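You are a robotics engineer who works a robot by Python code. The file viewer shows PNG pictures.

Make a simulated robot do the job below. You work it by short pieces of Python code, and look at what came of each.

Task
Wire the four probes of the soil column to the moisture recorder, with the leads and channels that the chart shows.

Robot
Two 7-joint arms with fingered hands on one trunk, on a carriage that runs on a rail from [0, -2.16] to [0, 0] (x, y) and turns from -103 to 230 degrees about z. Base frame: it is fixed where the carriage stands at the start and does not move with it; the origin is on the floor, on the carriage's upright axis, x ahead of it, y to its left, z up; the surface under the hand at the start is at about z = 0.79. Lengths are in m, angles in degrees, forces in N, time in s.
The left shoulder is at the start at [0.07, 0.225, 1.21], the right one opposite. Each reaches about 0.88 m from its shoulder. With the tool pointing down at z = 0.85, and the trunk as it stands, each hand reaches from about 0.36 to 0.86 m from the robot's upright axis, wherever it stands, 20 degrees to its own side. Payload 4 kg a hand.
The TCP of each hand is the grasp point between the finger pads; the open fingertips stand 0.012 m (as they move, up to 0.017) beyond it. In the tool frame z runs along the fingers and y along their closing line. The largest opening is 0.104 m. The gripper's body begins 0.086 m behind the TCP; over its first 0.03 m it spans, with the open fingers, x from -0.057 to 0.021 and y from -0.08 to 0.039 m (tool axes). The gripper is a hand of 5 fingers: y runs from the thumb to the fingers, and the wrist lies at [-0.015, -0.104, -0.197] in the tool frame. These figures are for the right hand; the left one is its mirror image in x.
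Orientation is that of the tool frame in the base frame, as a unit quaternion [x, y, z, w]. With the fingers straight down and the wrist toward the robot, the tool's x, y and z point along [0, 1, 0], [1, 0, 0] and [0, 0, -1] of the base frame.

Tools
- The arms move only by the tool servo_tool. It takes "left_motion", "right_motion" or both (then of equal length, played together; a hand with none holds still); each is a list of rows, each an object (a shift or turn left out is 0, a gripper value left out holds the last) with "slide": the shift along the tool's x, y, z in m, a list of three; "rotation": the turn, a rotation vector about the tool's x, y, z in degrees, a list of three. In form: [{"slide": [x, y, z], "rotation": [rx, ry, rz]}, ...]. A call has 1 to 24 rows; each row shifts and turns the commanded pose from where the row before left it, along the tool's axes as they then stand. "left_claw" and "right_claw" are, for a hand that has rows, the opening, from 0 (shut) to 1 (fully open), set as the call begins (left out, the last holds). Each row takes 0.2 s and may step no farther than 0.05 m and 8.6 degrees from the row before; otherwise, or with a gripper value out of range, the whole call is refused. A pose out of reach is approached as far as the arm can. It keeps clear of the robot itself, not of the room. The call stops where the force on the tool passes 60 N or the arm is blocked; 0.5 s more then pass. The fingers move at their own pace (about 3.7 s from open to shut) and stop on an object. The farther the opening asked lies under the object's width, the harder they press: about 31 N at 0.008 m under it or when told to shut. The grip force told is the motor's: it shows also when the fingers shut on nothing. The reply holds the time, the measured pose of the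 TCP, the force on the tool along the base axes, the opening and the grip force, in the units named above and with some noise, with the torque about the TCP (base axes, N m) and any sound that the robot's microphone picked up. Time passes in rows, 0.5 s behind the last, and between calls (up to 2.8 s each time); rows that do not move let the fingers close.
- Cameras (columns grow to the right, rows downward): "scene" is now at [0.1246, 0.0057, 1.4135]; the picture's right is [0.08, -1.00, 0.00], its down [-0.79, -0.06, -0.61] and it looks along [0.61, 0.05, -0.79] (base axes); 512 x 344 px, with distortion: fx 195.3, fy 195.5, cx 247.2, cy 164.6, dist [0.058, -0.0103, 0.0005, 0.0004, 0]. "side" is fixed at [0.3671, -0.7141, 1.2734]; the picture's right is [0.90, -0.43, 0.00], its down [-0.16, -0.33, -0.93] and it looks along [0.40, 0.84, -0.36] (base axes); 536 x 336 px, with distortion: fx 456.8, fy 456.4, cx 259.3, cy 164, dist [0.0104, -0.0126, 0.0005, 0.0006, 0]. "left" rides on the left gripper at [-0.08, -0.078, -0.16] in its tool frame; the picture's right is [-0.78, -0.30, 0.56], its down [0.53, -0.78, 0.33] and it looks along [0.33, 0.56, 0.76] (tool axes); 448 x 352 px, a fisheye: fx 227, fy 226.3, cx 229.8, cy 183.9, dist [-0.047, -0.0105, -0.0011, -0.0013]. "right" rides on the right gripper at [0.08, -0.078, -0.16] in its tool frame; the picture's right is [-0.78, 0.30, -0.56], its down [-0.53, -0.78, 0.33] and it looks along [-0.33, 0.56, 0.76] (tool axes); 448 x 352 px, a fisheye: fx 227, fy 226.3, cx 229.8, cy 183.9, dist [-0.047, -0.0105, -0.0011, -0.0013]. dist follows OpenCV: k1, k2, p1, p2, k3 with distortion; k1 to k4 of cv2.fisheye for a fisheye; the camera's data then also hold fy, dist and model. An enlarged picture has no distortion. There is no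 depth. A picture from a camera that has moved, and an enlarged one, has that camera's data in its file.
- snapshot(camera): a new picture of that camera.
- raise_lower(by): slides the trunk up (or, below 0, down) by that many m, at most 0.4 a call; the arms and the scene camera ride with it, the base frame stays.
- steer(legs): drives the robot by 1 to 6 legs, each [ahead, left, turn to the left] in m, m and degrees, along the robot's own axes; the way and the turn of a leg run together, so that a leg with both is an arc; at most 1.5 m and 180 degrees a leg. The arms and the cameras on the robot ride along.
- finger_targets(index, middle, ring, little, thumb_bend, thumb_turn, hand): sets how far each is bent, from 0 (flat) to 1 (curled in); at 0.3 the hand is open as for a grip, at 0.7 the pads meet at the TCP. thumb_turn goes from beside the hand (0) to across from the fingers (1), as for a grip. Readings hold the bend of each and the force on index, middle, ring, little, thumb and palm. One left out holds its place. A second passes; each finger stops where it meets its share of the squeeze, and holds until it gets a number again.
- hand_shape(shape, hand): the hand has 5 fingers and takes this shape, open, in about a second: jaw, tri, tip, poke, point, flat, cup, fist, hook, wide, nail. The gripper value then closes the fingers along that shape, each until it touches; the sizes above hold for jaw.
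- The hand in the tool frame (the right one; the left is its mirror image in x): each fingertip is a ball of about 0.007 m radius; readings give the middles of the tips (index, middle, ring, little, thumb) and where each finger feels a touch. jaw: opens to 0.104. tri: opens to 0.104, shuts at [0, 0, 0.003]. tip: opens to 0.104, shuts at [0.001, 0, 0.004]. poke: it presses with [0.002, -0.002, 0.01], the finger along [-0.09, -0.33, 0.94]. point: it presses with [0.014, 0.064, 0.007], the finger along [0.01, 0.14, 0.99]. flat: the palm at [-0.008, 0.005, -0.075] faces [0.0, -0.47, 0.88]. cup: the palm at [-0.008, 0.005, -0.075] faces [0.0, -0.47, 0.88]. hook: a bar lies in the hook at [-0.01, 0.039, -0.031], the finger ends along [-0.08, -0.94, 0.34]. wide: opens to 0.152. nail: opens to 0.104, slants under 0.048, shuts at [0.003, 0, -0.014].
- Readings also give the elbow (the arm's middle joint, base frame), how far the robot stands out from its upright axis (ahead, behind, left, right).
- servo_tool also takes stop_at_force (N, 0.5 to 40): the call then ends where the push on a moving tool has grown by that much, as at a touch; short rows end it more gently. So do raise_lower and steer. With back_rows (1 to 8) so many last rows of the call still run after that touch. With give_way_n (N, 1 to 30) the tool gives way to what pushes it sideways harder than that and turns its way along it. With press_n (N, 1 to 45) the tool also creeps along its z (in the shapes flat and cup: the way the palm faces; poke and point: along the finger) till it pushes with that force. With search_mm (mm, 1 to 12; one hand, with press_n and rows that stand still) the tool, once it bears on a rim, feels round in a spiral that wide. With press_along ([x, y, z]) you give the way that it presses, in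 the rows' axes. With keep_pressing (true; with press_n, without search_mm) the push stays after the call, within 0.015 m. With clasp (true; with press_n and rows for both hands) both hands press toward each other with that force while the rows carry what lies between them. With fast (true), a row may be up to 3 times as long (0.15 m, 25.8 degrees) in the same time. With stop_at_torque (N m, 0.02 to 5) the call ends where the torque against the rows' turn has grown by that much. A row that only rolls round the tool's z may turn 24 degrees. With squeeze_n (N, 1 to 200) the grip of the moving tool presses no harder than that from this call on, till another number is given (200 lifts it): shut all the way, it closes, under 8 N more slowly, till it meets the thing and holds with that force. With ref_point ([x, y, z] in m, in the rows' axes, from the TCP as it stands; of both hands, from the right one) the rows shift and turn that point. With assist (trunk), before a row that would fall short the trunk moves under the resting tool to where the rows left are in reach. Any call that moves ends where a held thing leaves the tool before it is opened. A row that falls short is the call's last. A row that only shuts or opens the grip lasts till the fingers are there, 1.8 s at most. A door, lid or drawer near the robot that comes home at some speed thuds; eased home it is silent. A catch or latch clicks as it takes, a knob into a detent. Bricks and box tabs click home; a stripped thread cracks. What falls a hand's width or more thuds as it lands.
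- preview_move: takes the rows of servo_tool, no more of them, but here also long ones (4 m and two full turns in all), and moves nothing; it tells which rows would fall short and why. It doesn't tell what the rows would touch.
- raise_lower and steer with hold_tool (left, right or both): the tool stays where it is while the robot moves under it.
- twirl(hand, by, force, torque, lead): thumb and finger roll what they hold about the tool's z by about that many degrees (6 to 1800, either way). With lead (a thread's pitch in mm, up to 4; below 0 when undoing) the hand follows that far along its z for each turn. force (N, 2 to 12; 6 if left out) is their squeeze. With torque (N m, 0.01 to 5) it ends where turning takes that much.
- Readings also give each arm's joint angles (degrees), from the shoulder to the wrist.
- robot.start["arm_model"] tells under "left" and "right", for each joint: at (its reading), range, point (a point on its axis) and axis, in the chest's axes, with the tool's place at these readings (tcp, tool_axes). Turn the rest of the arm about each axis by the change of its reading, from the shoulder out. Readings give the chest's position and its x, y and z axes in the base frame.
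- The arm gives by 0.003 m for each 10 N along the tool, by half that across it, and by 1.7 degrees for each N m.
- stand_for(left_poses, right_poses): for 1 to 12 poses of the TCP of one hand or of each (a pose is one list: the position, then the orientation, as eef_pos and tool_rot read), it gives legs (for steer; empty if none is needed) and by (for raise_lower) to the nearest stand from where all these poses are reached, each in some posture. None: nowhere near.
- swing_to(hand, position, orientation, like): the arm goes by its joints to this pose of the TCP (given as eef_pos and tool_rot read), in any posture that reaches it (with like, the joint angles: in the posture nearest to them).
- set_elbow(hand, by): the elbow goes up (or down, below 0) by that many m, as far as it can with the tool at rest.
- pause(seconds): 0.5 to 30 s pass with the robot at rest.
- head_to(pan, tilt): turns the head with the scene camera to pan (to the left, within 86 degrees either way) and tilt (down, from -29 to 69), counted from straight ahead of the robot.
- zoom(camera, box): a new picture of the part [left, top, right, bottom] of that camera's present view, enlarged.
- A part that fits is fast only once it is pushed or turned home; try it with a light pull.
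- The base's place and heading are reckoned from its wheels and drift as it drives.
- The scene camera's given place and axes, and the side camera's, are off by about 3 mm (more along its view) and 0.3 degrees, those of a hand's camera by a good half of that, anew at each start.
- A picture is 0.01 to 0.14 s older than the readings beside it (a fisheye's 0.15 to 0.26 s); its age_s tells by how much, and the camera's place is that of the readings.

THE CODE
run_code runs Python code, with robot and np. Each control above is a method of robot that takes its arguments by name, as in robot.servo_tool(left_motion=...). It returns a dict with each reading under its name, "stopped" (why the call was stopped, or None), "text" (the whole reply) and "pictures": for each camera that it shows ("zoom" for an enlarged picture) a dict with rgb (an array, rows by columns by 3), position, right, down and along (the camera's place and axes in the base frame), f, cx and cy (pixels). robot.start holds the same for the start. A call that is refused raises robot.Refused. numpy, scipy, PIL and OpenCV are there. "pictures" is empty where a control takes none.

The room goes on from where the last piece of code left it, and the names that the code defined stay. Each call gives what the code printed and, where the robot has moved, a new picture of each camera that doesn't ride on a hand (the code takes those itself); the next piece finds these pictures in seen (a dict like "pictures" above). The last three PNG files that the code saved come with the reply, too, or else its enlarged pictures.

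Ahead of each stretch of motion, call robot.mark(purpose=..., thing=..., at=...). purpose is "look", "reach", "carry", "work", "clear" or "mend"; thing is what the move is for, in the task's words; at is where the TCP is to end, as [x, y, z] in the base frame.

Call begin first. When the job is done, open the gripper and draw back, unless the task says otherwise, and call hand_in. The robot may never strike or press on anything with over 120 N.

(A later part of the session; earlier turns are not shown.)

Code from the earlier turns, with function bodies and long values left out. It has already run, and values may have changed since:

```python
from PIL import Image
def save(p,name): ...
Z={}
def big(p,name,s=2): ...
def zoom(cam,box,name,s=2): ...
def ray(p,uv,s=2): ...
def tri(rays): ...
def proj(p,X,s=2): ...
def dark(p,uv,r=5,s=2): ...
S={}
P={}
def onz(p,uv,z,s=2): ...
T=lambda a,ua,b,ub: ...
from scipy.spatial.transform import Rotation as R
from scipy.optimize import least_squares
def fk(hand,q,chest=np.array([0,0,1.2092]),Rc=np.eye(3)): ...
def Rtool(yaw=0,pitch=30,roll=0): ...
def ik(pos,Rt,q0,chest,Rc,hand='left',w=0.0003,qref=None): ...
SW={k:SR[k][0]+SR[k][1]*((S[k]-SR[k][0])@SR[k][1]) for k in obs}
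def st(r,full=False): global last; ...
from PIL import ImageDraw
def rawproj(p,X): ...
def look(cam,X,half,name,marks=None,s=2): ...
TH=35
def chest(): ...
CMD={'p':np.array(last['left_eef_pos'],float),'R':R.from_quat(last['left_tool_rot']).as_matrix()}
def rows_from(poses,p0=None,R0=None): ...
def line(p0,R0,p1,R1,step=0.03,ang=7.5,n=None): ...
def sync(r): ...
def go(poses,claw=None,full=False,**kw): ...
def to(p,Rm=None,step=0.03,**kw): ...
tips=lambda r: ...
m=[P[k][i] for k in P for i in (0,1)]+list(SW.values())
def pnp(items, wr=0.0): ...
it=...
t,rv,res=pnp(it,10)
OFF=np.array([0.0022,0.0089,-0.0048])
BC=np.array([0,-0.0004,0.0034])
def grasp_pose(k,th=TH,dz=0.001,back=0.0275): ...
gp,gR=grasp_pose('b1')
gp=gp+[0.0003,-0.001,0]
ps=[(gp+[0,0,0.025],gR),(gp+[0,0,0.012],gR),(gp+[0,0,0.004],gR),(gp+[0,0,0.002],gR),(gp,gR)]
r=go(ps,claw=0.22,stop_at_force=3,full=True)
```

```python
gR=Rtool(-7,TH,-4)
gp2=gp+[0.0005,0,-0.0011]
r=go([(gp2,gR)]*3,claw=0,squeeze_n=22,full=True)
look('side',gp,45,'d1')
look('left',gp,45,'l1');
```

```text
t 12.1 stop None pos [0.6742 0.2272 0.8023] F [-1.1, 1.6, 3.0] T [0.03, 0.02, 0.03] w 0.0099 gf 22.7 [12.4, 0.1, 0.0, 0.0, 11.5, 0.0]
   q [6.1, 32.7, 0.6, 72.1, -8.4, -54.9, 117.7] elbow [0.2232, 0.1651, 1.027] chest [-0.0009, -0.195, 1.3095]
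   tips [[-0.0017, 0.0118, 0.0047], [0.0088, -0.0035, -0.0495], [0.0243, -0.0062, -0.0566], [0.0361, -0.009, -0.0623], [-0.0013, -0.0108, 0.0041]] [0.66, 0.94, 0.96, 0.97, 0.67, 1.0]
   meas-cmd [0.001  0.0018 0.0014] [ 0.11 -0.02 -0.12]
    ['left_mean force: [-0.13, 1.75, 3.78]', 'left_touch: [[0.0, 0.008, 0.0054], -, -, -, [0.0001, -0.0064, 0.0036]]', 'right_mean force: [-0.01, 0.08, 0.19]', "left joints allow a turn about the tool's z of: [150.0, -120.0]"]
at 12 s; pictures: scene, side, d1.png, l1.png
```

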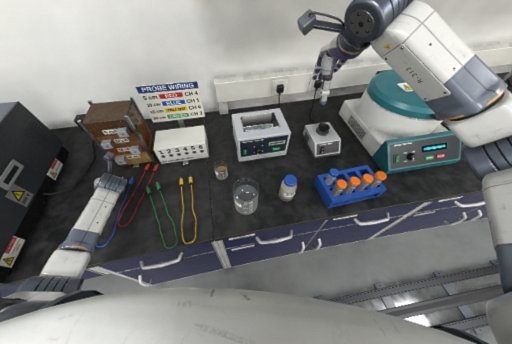

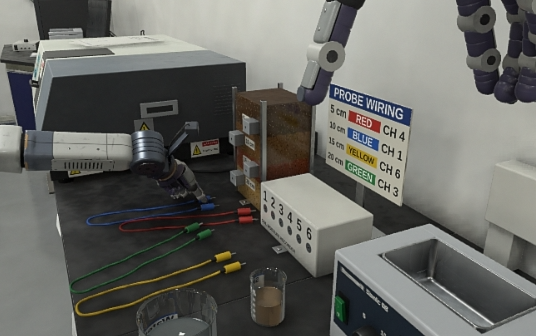

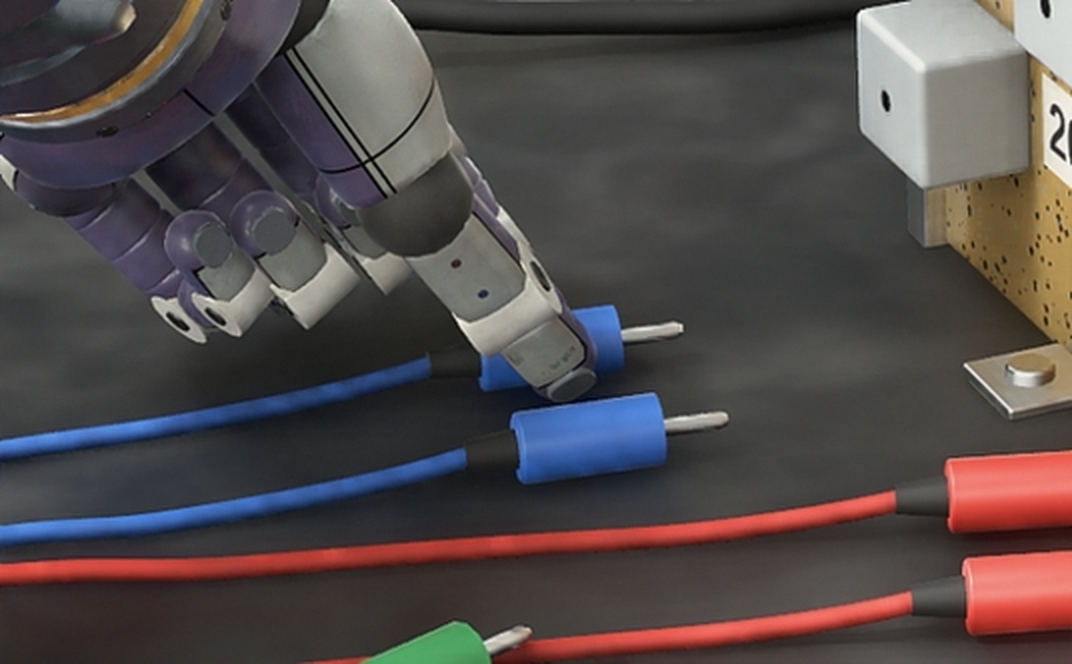

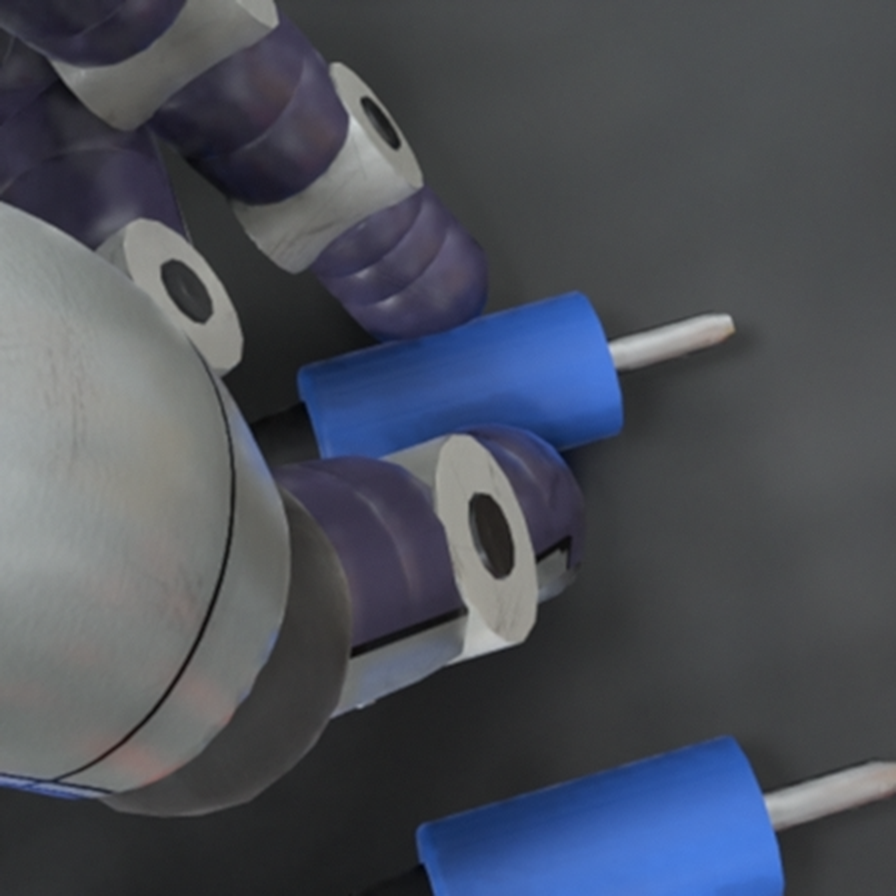

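```python
AX=np.array([-np.cos(np.radians(TH)),0,np.sin(np.radians(TH))])
TIP0=np.array([0,0.0008,0.0045])+0.0275*AX
SRb={k:S[k]+OFF for k in S}
from scipy.interpolate import PchipInterpolator
def path(way,R1,step=0.028,ang=7,slow_start=True,slow_end=True,rot_span=(0.05,0.9)):
    pts=np.array([CMD['p']]+[np.array(w,float) for w in way]); R0=CMD['R']
    s=np.r_[0,np.cumsum(np.linalg.norm(np.diff(pts,axis=0),axis=1))]; f=PchipInterpolator(s,pts); L=s[-1]
    rv=R.from_matrix(R0.T@R1).as_rotvec(); A=np.degrees(np.linalg.norm(rv))
    step=min(step,L*(rot_span[1]-rot_span[0])*ang/max(A,1e-6))
    head=[0.006,0.016] if slow_start and L>0.05 else []; tail=[L-0.02,L-0.007] if slow_end and L>0.06 else []
    a=head[-1] if head else 0; b=tail[0] if tail else L
    n=max(1,int(np.ceil((b-a)/step))); ss=head+list(np.linspace(a,b,n+1)[1:])+(tail[1:]+[L] if tail else [])
    return [(f(x),R0@R.from_rotvec(rv*np.clip((x/L-rot_span[0])/(rot_span[1]-rot_span[0]),0,1)).as_matrix()) for x in ss]
def views(k,half_side=30,half_hand=40,marks=None):
    c=CMD['p']+CMD['R']@(TIP0-0.008*AX)
    look('side',c-OFF,half_side,'d1',None if marks is None else [x-OFF for x in marks]); look('left',c,half_hand,'l1',marks)
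Ri=Rtool(0.2,TH,0); pre=SRb['p10']-[0.008,0,0]-Ri@TIP0
robot.mark(purpose='carry',thing='blue lead plug to the 10 cm probe',at=[float(x) for x in pre])
p0=CMD['p']
r=go(path([p0+[0,0,0.02],[0.685,0.223,0.90],pre-[0.008,0,0.006],pre],Ri),full=True)
views('p10',marks=[SRb['p10'],CMD['p']+Ri@TIP0])
```

```text
t 14.2 stop None pos [0.7058 0.2215 0.9425] F [-0.7, 0.2, -0.8] T [0.03, 0.02, 0.0] w 0.0084 gf 9.5 [8.3, 0.1, 0.0, 0.1, 8.6, 0.0]
   q [15.2, 35.7, 0.5, 85.1, -9.1, -79.3, 113.8] elbow [0.2658, 0.1694, 1.0486] chest [-0.0003, -0.1949, 1.3095]
   tips [[-0.0016, 0.0106, 0.0039], [0.008, -0.0023, -0.0579], [0.0254, -0.0058, -0.0646], [0.0373, -0.0047, -0.0712], [0.0, -0.0107, 0.0026]] [0.66, 1.0, 1.0, 1.0, 0.67, 1.0]
   meas-cmd [-0.0008  0.0011 -0.001 ] [-0.03  0.09 -0.09]
    ['left_touch: [[0.0001, 0.0072, 0.0046], -, -, -, [0.0013, -0.0057, 0.0035]]', "left joints allow a turn about the tool's z of: [360.0, -150.0]"]
at 14 s; pictures: scene, side, d1.png, l1.png
```

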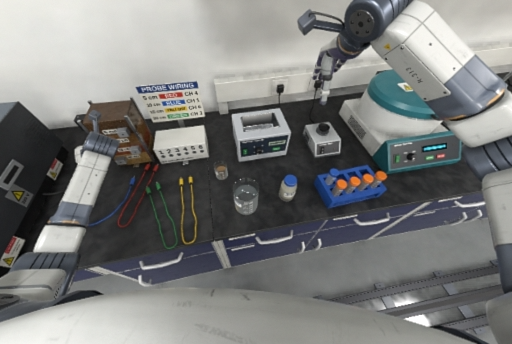

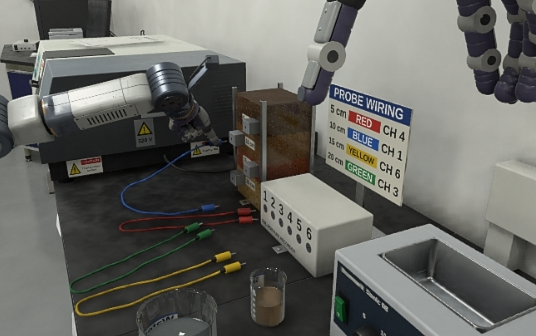

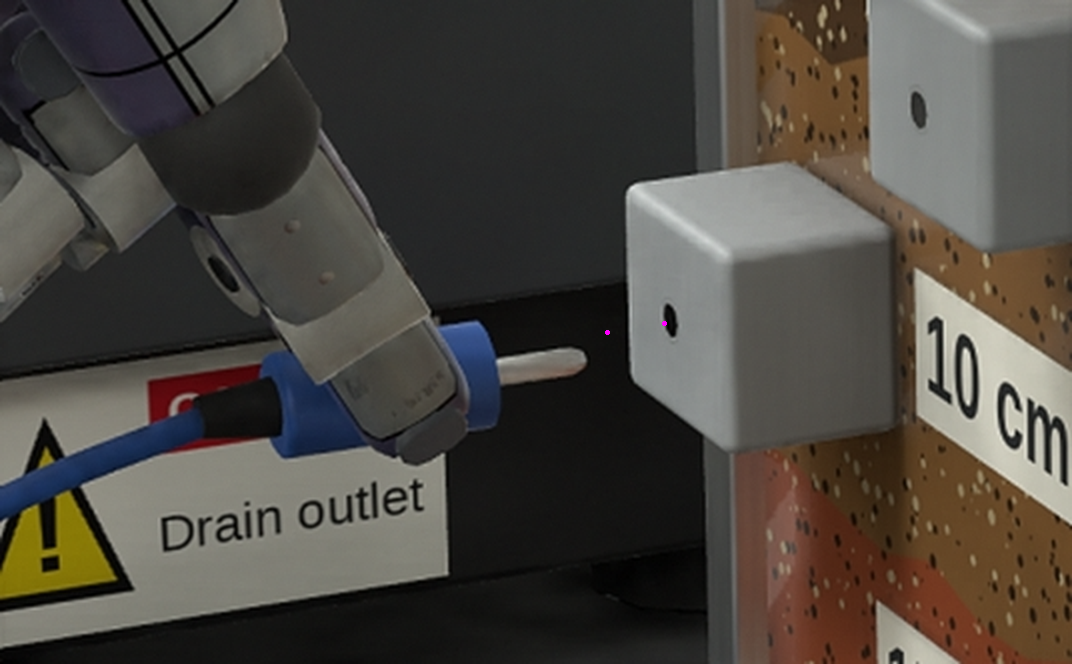

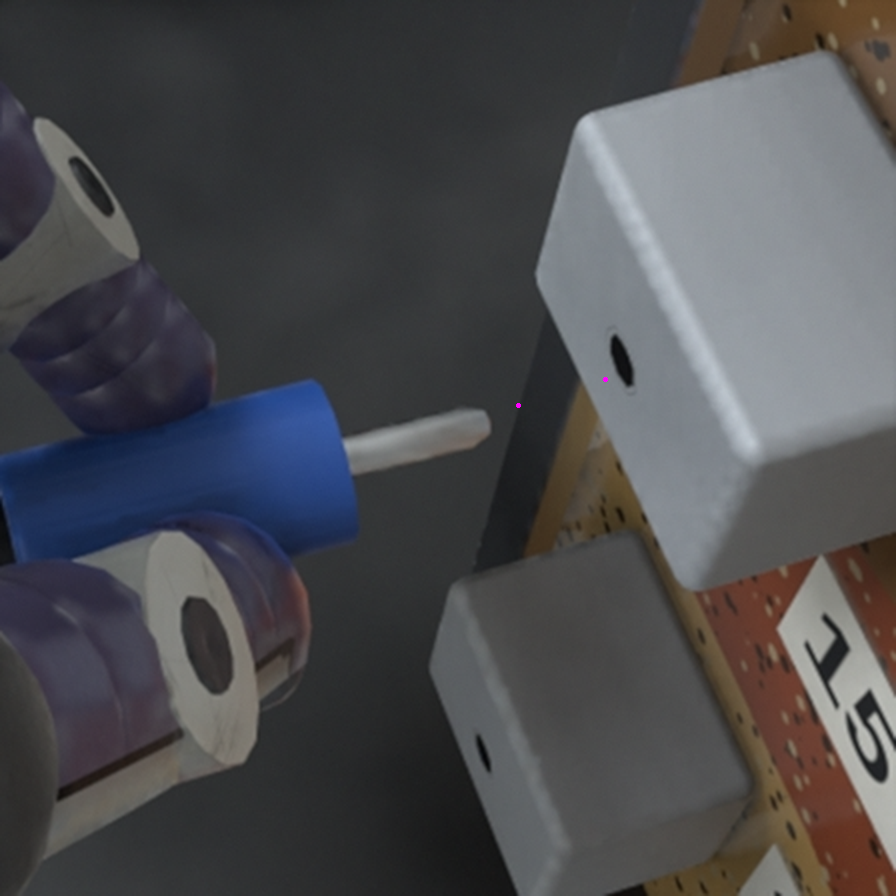

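```python
def measure(k,sd,hd,sn='d1',hn='l1'):
    # sd/hd: dict hole, tip, line=[(uv,uv),...] in the side / hand picture
    C=SRb[k]; rays=[]; ns=[]
    for n,dd in ((sn,sd),(hn,hd)):
        p=Z[n]; h=dd['hole']
        o,d=ray(p,h); o=o+(OFF if n==sn else 0); o2=C-d*((C-o)@d)
        rays.append((o2,ray(p,dd['tip'])[1]))
        nn=[]
        for a,b in dd['line']:
            v=np.cross(ray(p,a)[1],ray(p,b)[1]); nn.append(v/np.linalg.norm(v))
        ns.append(np.mean(nn,0))
    x,res=tri(rays); a=np.cross(*ns); a/=np.linalg.norm(a); a*=np.sign(a[0])
    print('tip-hole mm',((x-C)*1000).round(2),'res',(res[0]*1000).round(2),'yaw',np.degrees(np.arctan2(a[1],a[0])).round(2),'pitch up',np.degrees(np.arcsin(a[2])).round(2))
    print('tip in tool (vs commanded)',CMD['R'].T@(x-CMD['p']),'nominal',TIP0)
    return x,a
x,a=measure('p10',dict(hole=dark(Z['d1'],(670,320),11),tip=(587,360),line=[((200,416),(587,360))]),dict(hole=dark(Z['l1'],(622,360),16),tip=(490,424),line=[((0,455),(313,380))]))
```

```text
tip-hole mm [-11.83  -0.67  -3.48] res [ 0.03 -0.01  0.  ] yaw -3.14 pitch up 0.91
tip in tool (vs commanded) [-0.0174  0.0001  0.0209] nominal [-0.0225  0.0008  0.0203]
at 14 s; pictures: none, as the robot has not moved
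```

```python
from scipy.ndimage import map_coordinates
def chroma(rgb,col):
    r,g,b=[rgb[...,i].astype(float) for i in range(3)]
    return {'b':b-r,'g':g-(r+b)/2,'r':r-(g+b)/2,'y':(r+g)/2-b}[col]
RAD=0.0070; PIN=0.0124; BODY=0.0285
def sil(p,o,tip,a,col,name,rng_px=9):
    # sub-pixel silhouette points of the body near the predicted outline; p with origin o
    q=dict(p); q['position']=o; ch=chroma(p['rgb'],col); out=[]
    w=(tip-o)-a*((tip-o)@a); D=np.linalg.norm(w); w/=D; n=np.cross(a,w); sa=RAD/D
    for sg in (1,-1):
        for s in np.linspace(PIN+0.002,PIN+BODY-0.002,36):
            X=tip-a*s+RAD*(sg*n*np.sqrt(1-sa*sa)-w*sa)
            u=proj(q,X,1); t=proj(q,X+a*0.001,1)-u; t/=np.linalg.norm(t); e=np.array([-t[1],t[0]])
            if e@(proj(q,X+sg*n*0.001,1)-u)<0: e=-e
            ts=np.arange(-rng_px,rng_px+.01,0.25); pts=u+ts[:,None]*e
            if pts.min()<0 or pts[:,0].max()>ch.shape[1]-1 or pts[:,1].max()>ch.shape[0]-1: continue
            v=map_coordinates(ch,[pts[:,1],pts[:,0]],order=1); g=v[:-10]-v[10:]; i=g.argmax()
            if g[i]<14 or v[i]<22 or i in (0,len(g)-1): continue
            ww=np.clip(g-0.7*g[i],0,None)*(abs(np.arange(len(g))-i)<8); out.append((sg,u+e*((ww*ts[5:-5]).sum()/ww.sum())))
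    return out
def refine(k,col,sd,hd,a0=np.array([1.,0,0]),sn='d1',hn='l1',show=True):
    C=SRb[k]; O={}
    for n,dd in ((sn,sd),(hn,hd)):
        o,d=ray(Z[n],dd['hole']); o=o+(OFF if n==sn else 0); O[n]=C-d*((C-o)@d)
    tr={n:ray(Z[n],dd['tip'])[1] for n,dd in ((sn,sd),(hn,hd))}
    tip,res=tri([(O[n],tr[n]) for n in O]); a=a0.copy()
    for it,rp in enumerate((14,7,4)):
        E={n:sil(Z[n],O[n],tip,a,col,n,rp) for n in O}
        Dr={n:np.array([ray(Z[n],u,1)[1] for sg,u in E[n]]) for n in O}
        def f(x):
            t=x[:3]; aa=np.array([1,x[3],x[4]]); aa/=np.linalg.norm(aa); out=[]
            for n in O:
                v=t-O[n]; out+=list((v-tr[n]*(v@tr[n])))*6
                if len(Dr[n]): c=np.cross(Dr[n],aa); c/=np.linalg.norm(c,axis=1)[:,None]; out+=list(np.abs(c@v)-x[5])
            return np.array(out+[x[5]-RAD])*1000
        s=least_squares(f,np.r_[tip,a[1]/a[0],a[2]/a[0],RAD],loss='cauchy' if it else 'soft_l1',f_scale=0.15,x_scale=[1e-3]*3+[.03,.03,1e-3])
        tip=s.x[:3]; a=np.array([1,s.x[3],s.x[4]]); a/=np.linalg.norm(a)
    print('tip-hole mm',((tip-C)*1000).round(2),'res',(res[0]*1000).round(2),'yaw',np.degrees(np.arctan2(a[1],a[0])).round(2),'pitch up',np.degrees(np.arcsin(a[2])).round(2),'rad',s.x[5].round(5),'n',[len(E[n]) for n in O],'med',np.median(abs(s.fun)).round(3))
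    print('tip in tool',CMD['R'].T@(tip-CMD['p']))
    if show:
        ims=[]
        for n in O:
            im=Image.fromarray(Z[n]['rgb']); d=ImageDraw.Draw(im); q=dict(Z[n]); q['position']=O[n]
            for sg,u in E[n]: d.point([round(u[0]),round(u[1])],fill=(255,255,255))
            d.line([tuple(proj(q,tip-a*0.051,1)),tuple(proj(q,tip,1))],fill=(255,0,255)); ims.append(im)
        W=Image.new('RGB',(sum(i.width for i in ims),448)); W.paste(ims[0],(0,0)); W.paste(ims[1],(ims[0].width,0)); W.save('fit.png')
    return tip,a
x,a=refine('p10','b',dict(hole=dark(Z['d1'],(670,320),11),tip=(587,360)),dict(hole=dark(Z['l1'],(622,360),16),tip=(490,424)))
```

```text
tip-hole mm [-11.81  -0.57  -3.47] res [ 0.03 -0.01  0.  ] yaw -3.27 pitch up 0.78 rad 0.00689 n [24, 29] med 0.038
tip in tool [-0.0174  0.0002  0.0209]
at 14 s; pictures: fit.png
```

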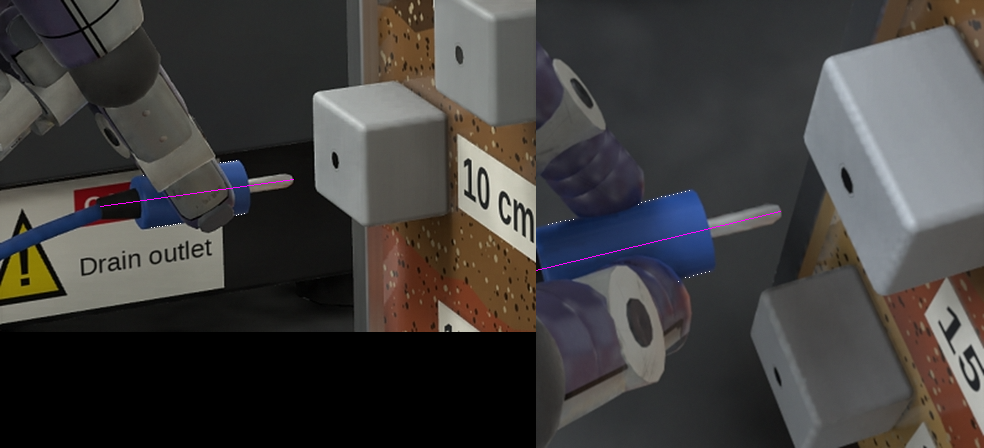

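```python
SAX=np.array([1,0.004,0.0]); SAX/=np.linalg.norm(SAX)
def aligned(k,tip,a,gap):
    v=np.cross(a,SAX); Rd=R.from_rotvec(v/np.linalg.norm(v)*np.arcsin(np.linalg.norm(v))).as_matrix()
    return SRb[k]-SAX*gap-Rd@(tip-CMD['p']),Rd@CMD['R']
p1,R1=aligned('p10',x,a,0.0025)
robot.mark(purpose='work',thing='blue lead plug into the 10 cm probe',at=[float(v) for v in p1+SAX*0.015])
r=go(line(CMD['p'],CMD['R'],p1,R1,n=2))
views('p10')
```

```text
t 15.3 stop None pos [0.7152 0.2212 0.9441] F [0.0, 0.1, -0.1] T [-0.01, -0.04, -0.04] w 0.0084 gf 10.1 [8.2, 0.0, 0.0, 0.0, 8.5, 0.1]
   q [19.4, 34.3, -0.8, 81.4, -11.4, -82.0, 114.8] elbow [0.2829, 0.16, 1.0505] chest [-0.0005, -0.1949, 1.3095]
   meas-cmd [-0.0009  0.0018 -0.0032] [-0.08 -0.   -0.  ]
    ['left_touch: [[-0.0003, 0.0072, 0.0057], -, -, -, [0.001, -0.0055, 0.0046]]', "left joints allow a turn about the tool's z of: [360.0, -140.0]"]
at 15 s; pictures: scene, side, d1.png, l1.png
```

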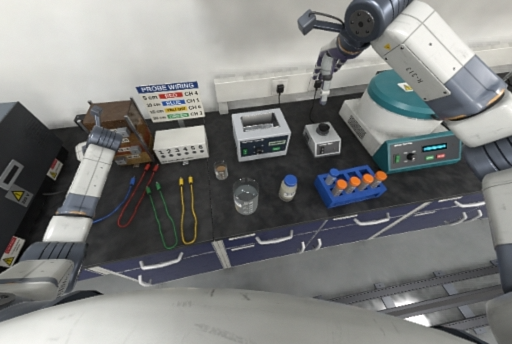

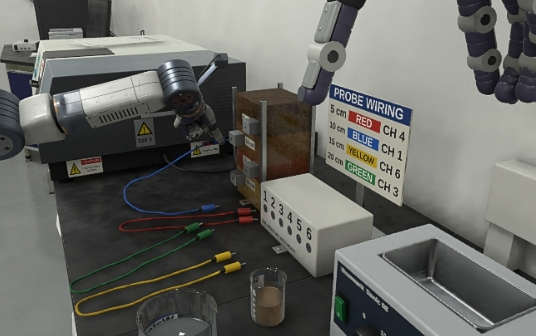

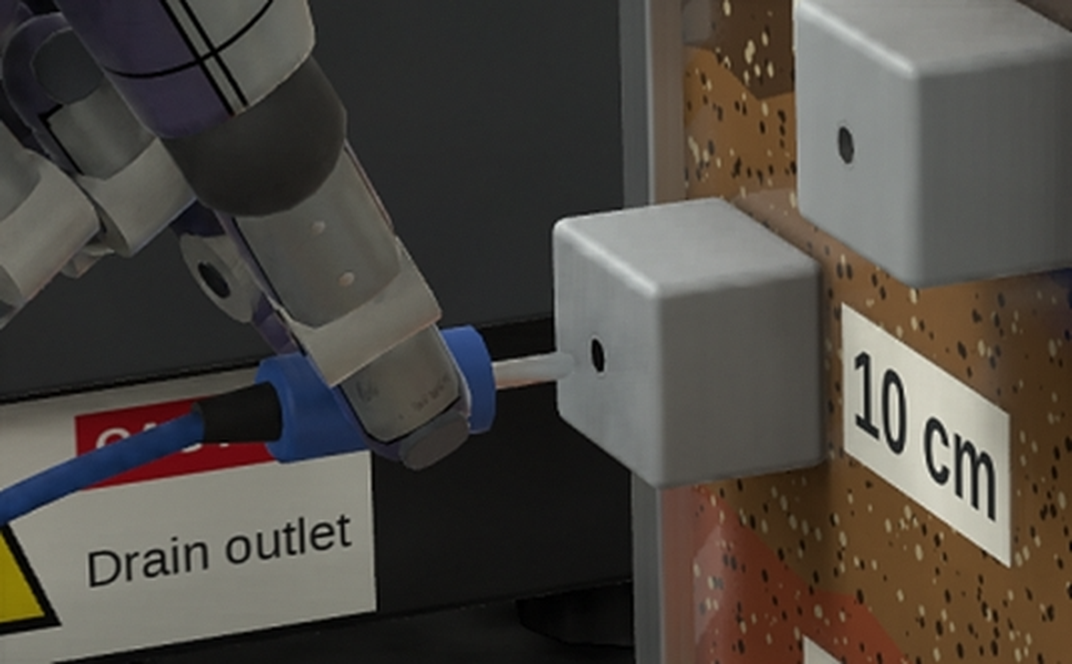

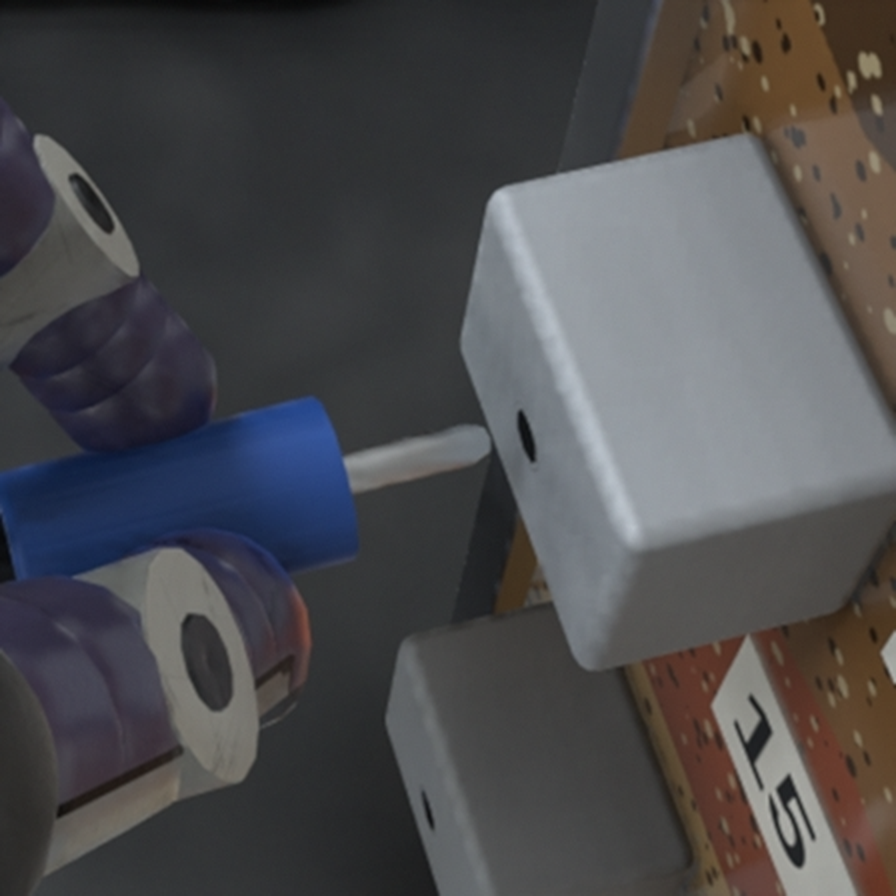

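```python
x,a=refine('p10','b',dict(hole=dark(Z['d1'],(598,355),11),tip=(578,363)),dict(hole=dark(Z['l1'],(527,435),16),tip=(490,440)),show=False)
```

```text
tip-hole mm [-2.5   0.81 -0.91] res [-0.18  0.07 -0.02] yaw 0.11 pitch up 0.32 rad 0.00681 n [24, 28] med 0.046
tip in tool [-0.0169  0.0011  0.0217]
at 15 s; pictures: none, as the robot has not moved
```

```python
p1=CMD['p']+[0.001,-0.0007,0.0008]; R1=CMD['R']
ps=[(p1+SAX*d,R1) for d in (0,0.002,0.004,0.006,0.008,0.010,0.012,0.014,0.016)]
r=go(ps,stop_at_force=7,full=True)
print(r['text'][:400])
views('p10')
```

```text
t 17.7 stop stopped in row 9 (left hand): the force on the tool changed by as much as was asked; the commanded pose now lies on the row's line, as far along as the tool got pos [0.7256 0.2199 0.9479] F [-2.0, 0.5, 0.0] T [-0.02, 0.01, -0.01] w 0.008 gf 22.7 [17.5, 0.0, 0.0, 0.0, 18.2, 0.0]
   q [22.2, 33.7, -1.5, 78.3, -11.9, -81.4, 114.2] elbow [0.2986, 0.1516, 1.0566] chest [-0.0011, -0.1949, 1.3089]
   tips [[-0.0016, 0.0106, 0.0039], [0.008, -0.0023, -0.0579], [0.0249, -0.0039, -0.0649], [0.0373, -0.0047, -0.0712], [0.0013, -0.0104, 0.0022]] [0.67, 1.0, 1.0, 1.0, 0.68, 1.0]
   meas-cmd [-0.0075  0.0012 -0.0002] [-0.09  0.25 -0.  ]
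    ['left_touch: [[0.0004, 0.0069, 0.0032], -, -, -, [0.0012, -0.0051, 0.0031]]', "left joints allow a turn about the tool's z of: [360.0, -120.0]", "stopped in row 9 (left hand): the force on the tool changed by as much as was asked; the commanded pose now lies on the row's line, as far along as the tool got"]
clock: 17.7
left_eef_pos: [0.7256, 0.2199, 0.9479]
left_tool_rot: [-0.031, 0.956, 0.009, 0.292]
left_ft_force: [-2.0, 0.5, 0.0]
left_wrist_torque: [-0.02, 0.01, -0.01]
left_gripper_width: 0.008
left_finger_force: 22.7
left_shape: tip
left_bend: [0.67, 1.0, 1.0, 1.0, 0.68, 1.0]
left_finger forces: [17.5, 0.0, 0.0, 0.0, 18.2, 0.0]
left_fingertips: [[-0.0016, 0.0106, 0.0039], [0.008, -0.0023, -0.0579
at 18 s; pictures: scene, side, d1.png, l1.png
```

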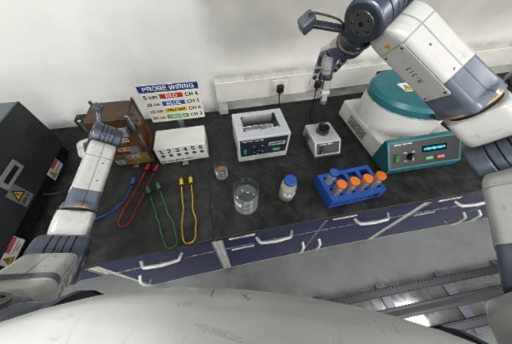

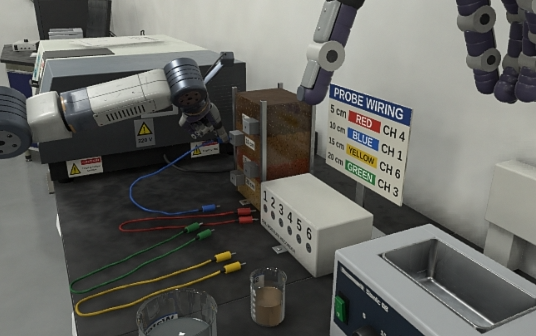

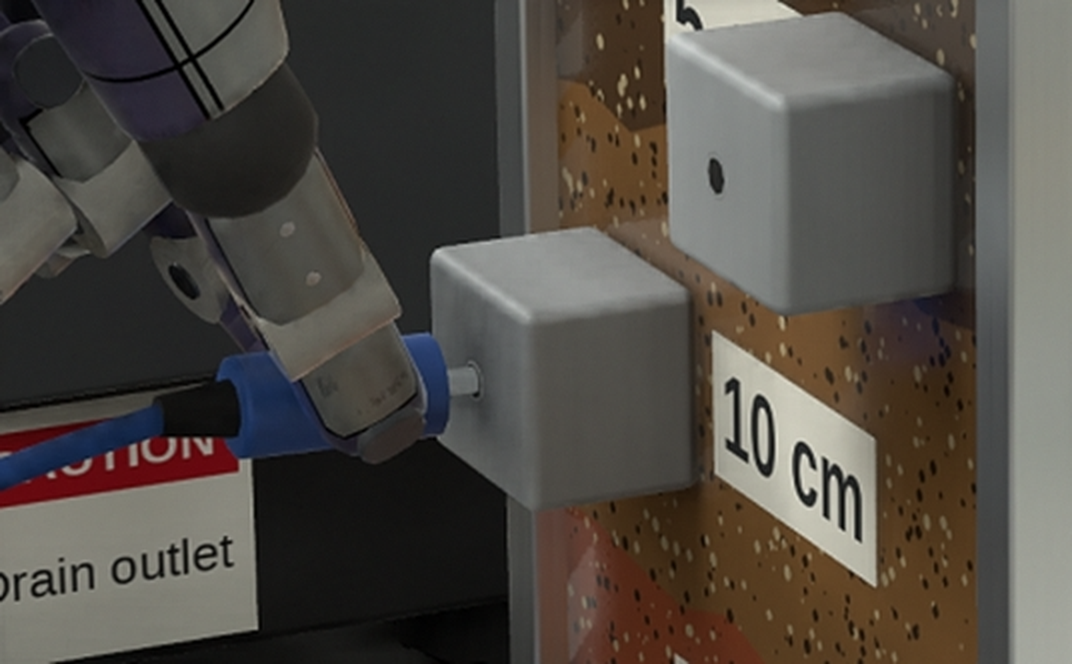

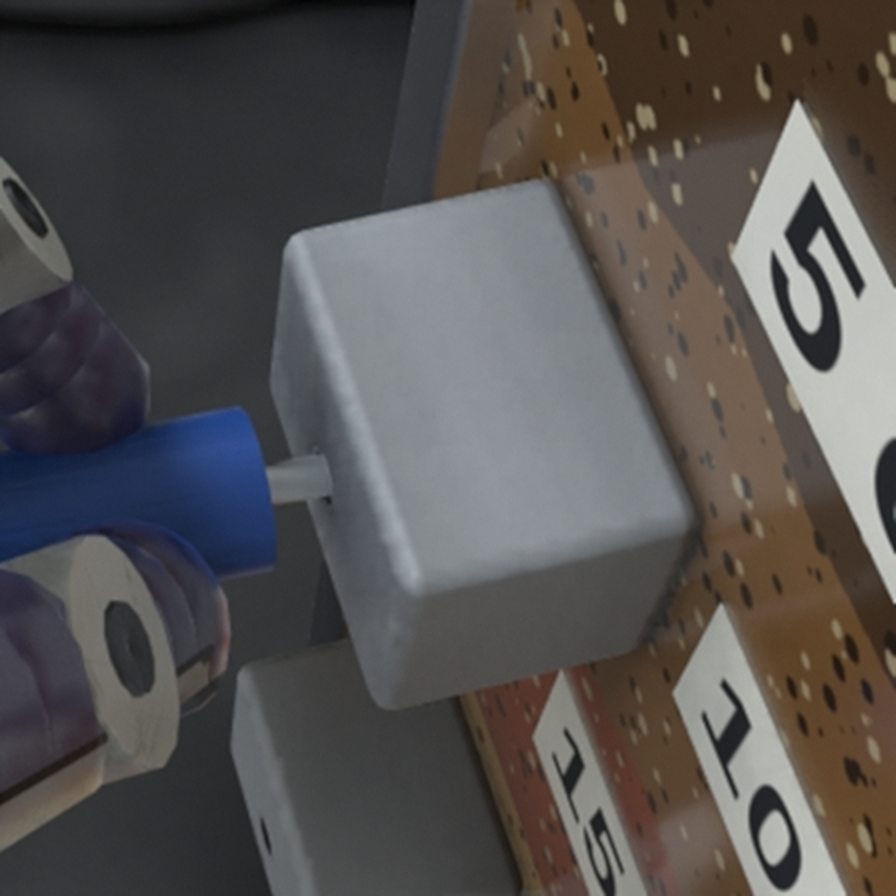

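```python
def sync_x(r):
    CMD['p']=CMD['p']+SAX*((np.array(r['left_eef_pos'])-CMD['p'])@SAX)
sync_x(r); p1=CMD['p'].copy()
r=go([(p1+SAX*d,R1) for d in (0.003,0.005,0.007,0.009,0.011)],stop_at_force=18,full=True)
if r['stopped']: sync_x(r)
views('p10')
```

```text
t 19.4 stop None pos [0.7376 0.2192 0.9526] F [-0.5, 2.2, 6.5] T [0.03, 0.01, 0.01] w 0.0067 gf 2.2 [0.1, 0.0, 0.1, 0.0, 0.0, 0.0]
   q [24.6, 33.4, -2.1, 75.7, -12.5, -80.5, 113.9] elbow [0.3077, 0.146, 1.0574] chest [-0.002, -0.1964, 1.3103]
   tips [[-0.0015, 0.0054, 0.0025], [0.0083, -0.0028, -0.0565], [0.0247, -0.0052, -0.0638], [0.0366, -0.0056, -0.0692], [-0.0001, -0.0047, 0.001]] [0.71, 1.0, 1.0, 1.0, 0.69, 1.0]
   meas-cmd [0.001  0.0004 0.0045] [ 0.03 -0.11  0.03]
    ["left joints allow a turn about the tool's z of: [360.0, -110.0]"]
at 20 s; pictures: scene, side, d1.png, l1.png
```

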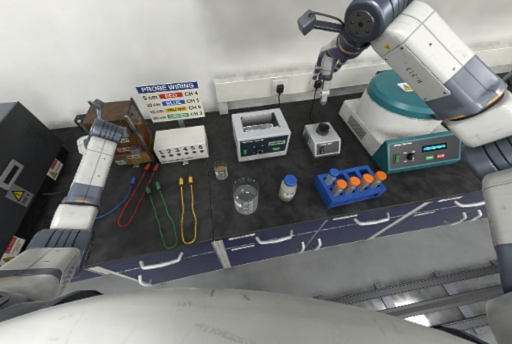

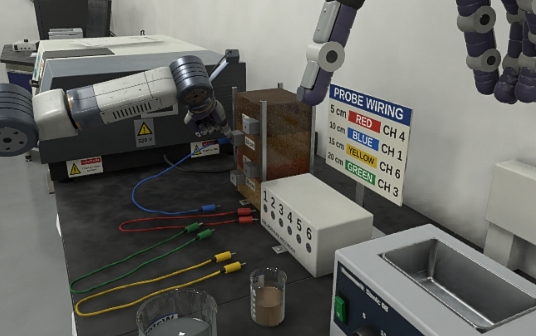

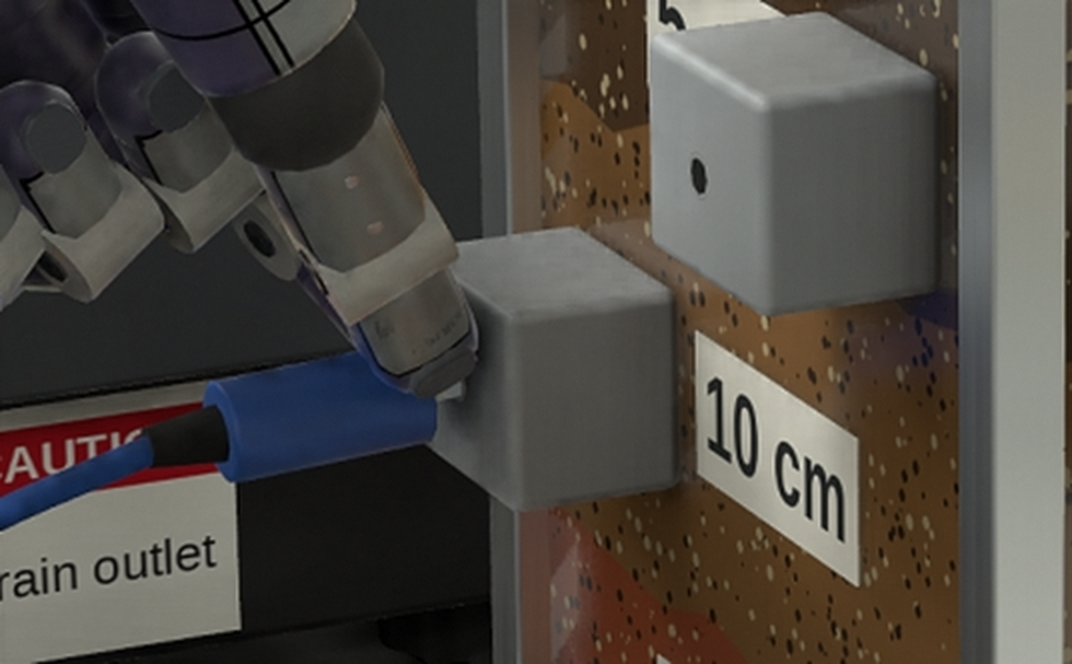

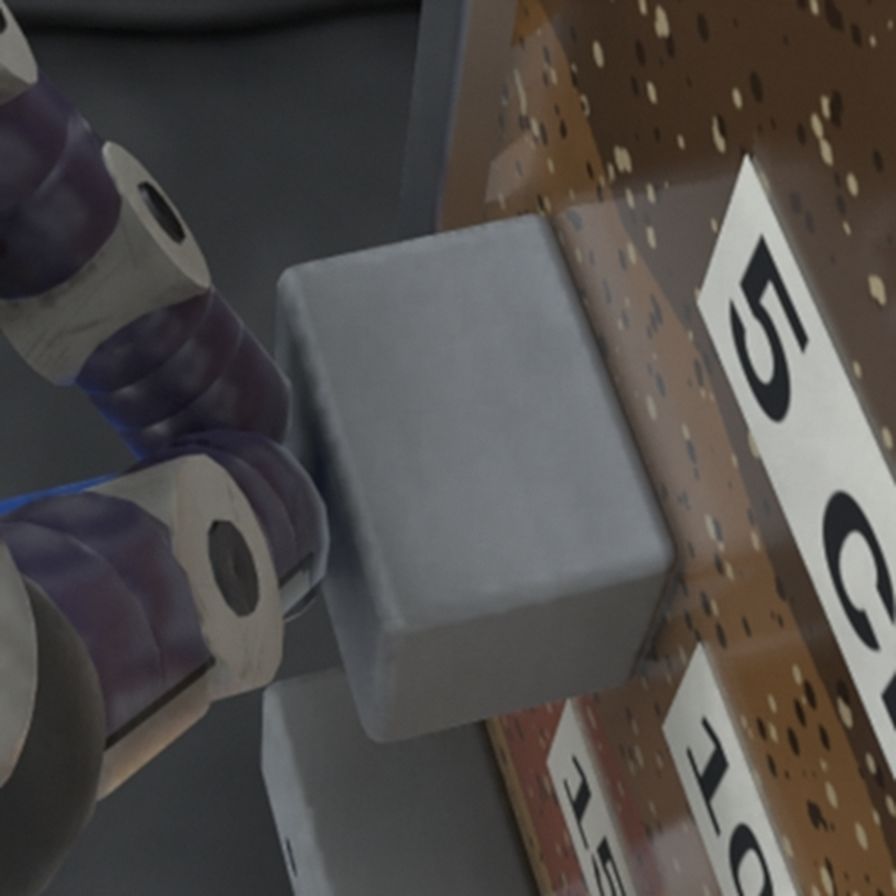

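```python
pA=p1.copy(); RA=R1.copy()   # pose at the first stop
Rdroop=R.from_euler('y',-4,degrees=True).as_matrix()
pg=np.array([0.7215,pA[1],pA[2]-0.0055]); Rg=Rdroop@RA
robot.mark(purpose='mend',thing='blue lead plug in the 10 cm probe',at=[float(v) for v in pg])
c=CMD['p'].copy()
r=go([(c+[-0.002,0,0.003],RA),(c+[-0.004,0,0.003],RA),(c+[-0.007,0,0.003],RA),(c+[-0.011,0,0.002],RA),(pg+[0,0,0.003],Rg),(pg,Rg)],claw=0.22,full=True)
views('p10',marks=[tips(r)[0],tips(r)[4]])
```

```text
t 21.3 stop None pos [0.725  0.2195 0.9401] F [0.1, 0.7, 1.3] T [0.0, 0.01, 0.01] w 0.0222 gf 0.0 [0.1, 0.0, 0.1, 0.1, 0.0, 0.0]
   q [19.1, 33.0, -0.4, 80.0, -14.1, -77.7, 117.8] elbow [0.2848, 0.1507, 1.0469] chest [0.0004, -0.1973, 1.3078]
   tips [[-0.0001, 0.0179, 0.0038], [0.0085, -0.0041, -0.0469], [0.025, -0.0074, -0.0565], [0.0374, -0.0079, -0.0605], [-0.0001, -0.0189, 0.003]] [0.61, 0.93, 0.95, 0.96, 0.62, 1.0]
   meas-cmd [ 0.0035  0.0008 -0.0025] [-0.07  0.26 -0.04]
    ["left joints allow a turn about the tool's z of: [360.0, -150.0]"]
at 21 s; pictures: scene, side, d1.png, l1.png
```

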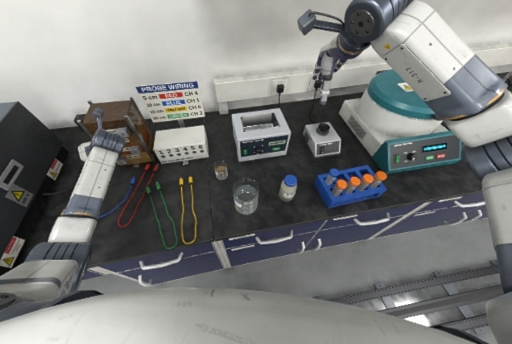

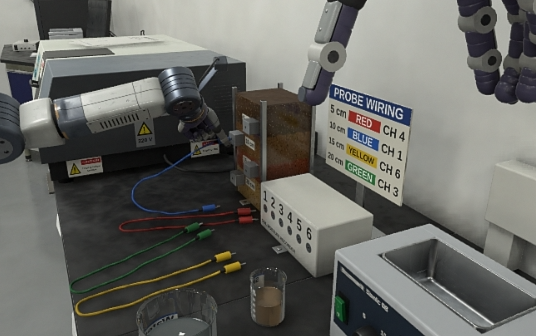

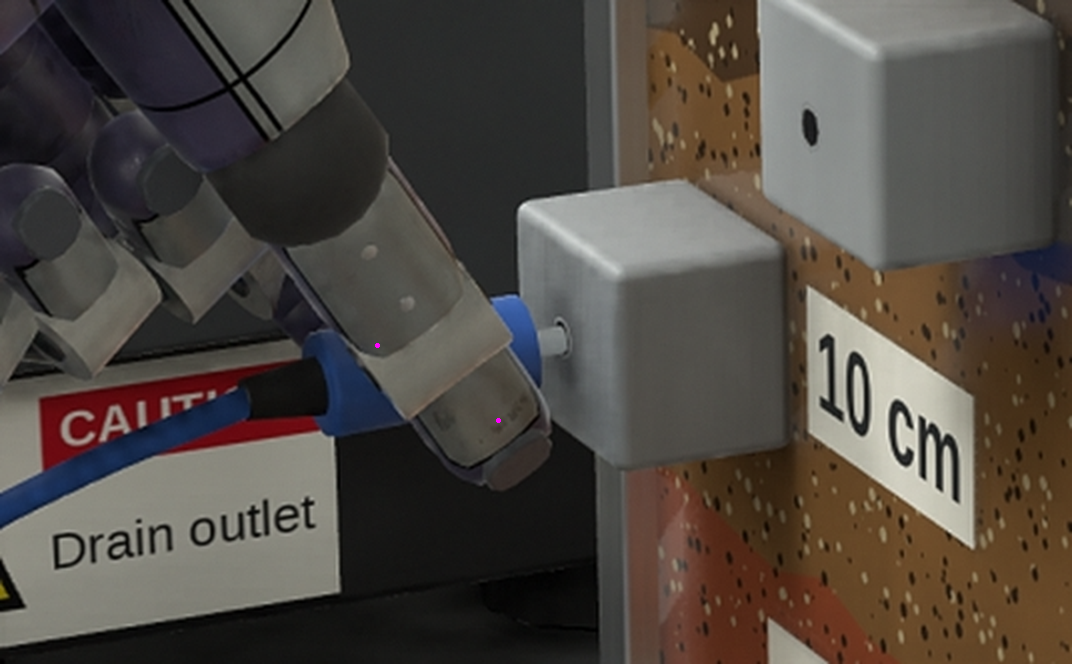

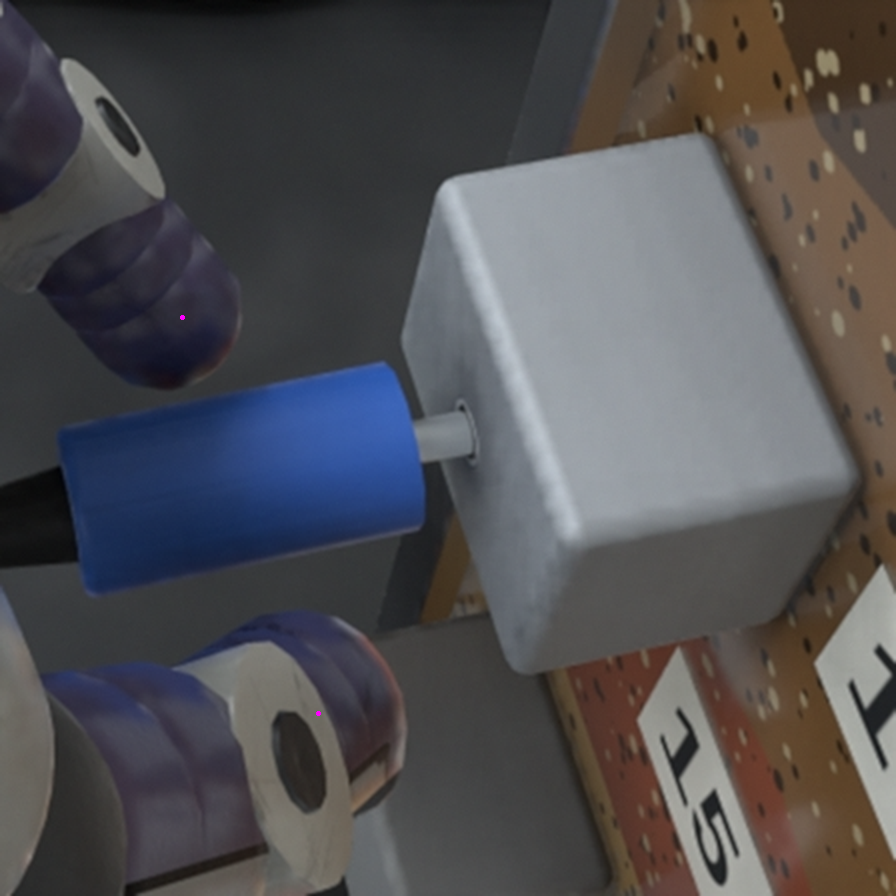

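```python
pg2=CMD['p']+[-0.001,0.001,0.001]
r=go([(pg2,Rg)]*3+[(pg2+[0,0,0.0016],RA)]*3,claw=0,squeeze_n=200,full=True)
views('p10',marks=[tips(r)[0],tips(r)[4]])
```

```text
t 23.0 stop None pos [0.7237 0.2196 0.9439] F [1.0, -1.0, -0.1] T [0.01, -0.02, -0.01] w 0.0066 gf 31.1 [28.2, 0.1, 0.1, 0.0, 29.3, 0.1]
   q [21.4, 33.4, -0.7, 78.7, -12.3, -81.0, 114.0] elbow [0.2937, 0.1511, 1.0498] chest [0.0003, -0.1975, 1.3078]
   tips [[-0.0002, 0.011, 0.0037], [0.0088, -0.0029, -0.0551], [0.0238, -0.0071, -0.0632], [0.0358, -0.0085, -0.0678], [0.0, -0.0094, 0.003]] [0.67, 0.98, 1.0, 1.0, 0.67, 1.0]
   meas-cmd [ 0.0032 -0.0001 -0.0013] [0.02 0.36 0.03]
    ['left_mean force: [0.72, -0.94, -0.36]', 'left_touch: [[-0.001, 0.0078, 0.0043], -, -, -, [0.0, -0.0058, 0.0036]]', 'right_mean force: [-0.17, 0.29, 0.06]', "left joints allow a turn about the tool's z of: [360.0, -120.0]"]
at 23 s; pictures: scene, side, d1.png, l1.png
```

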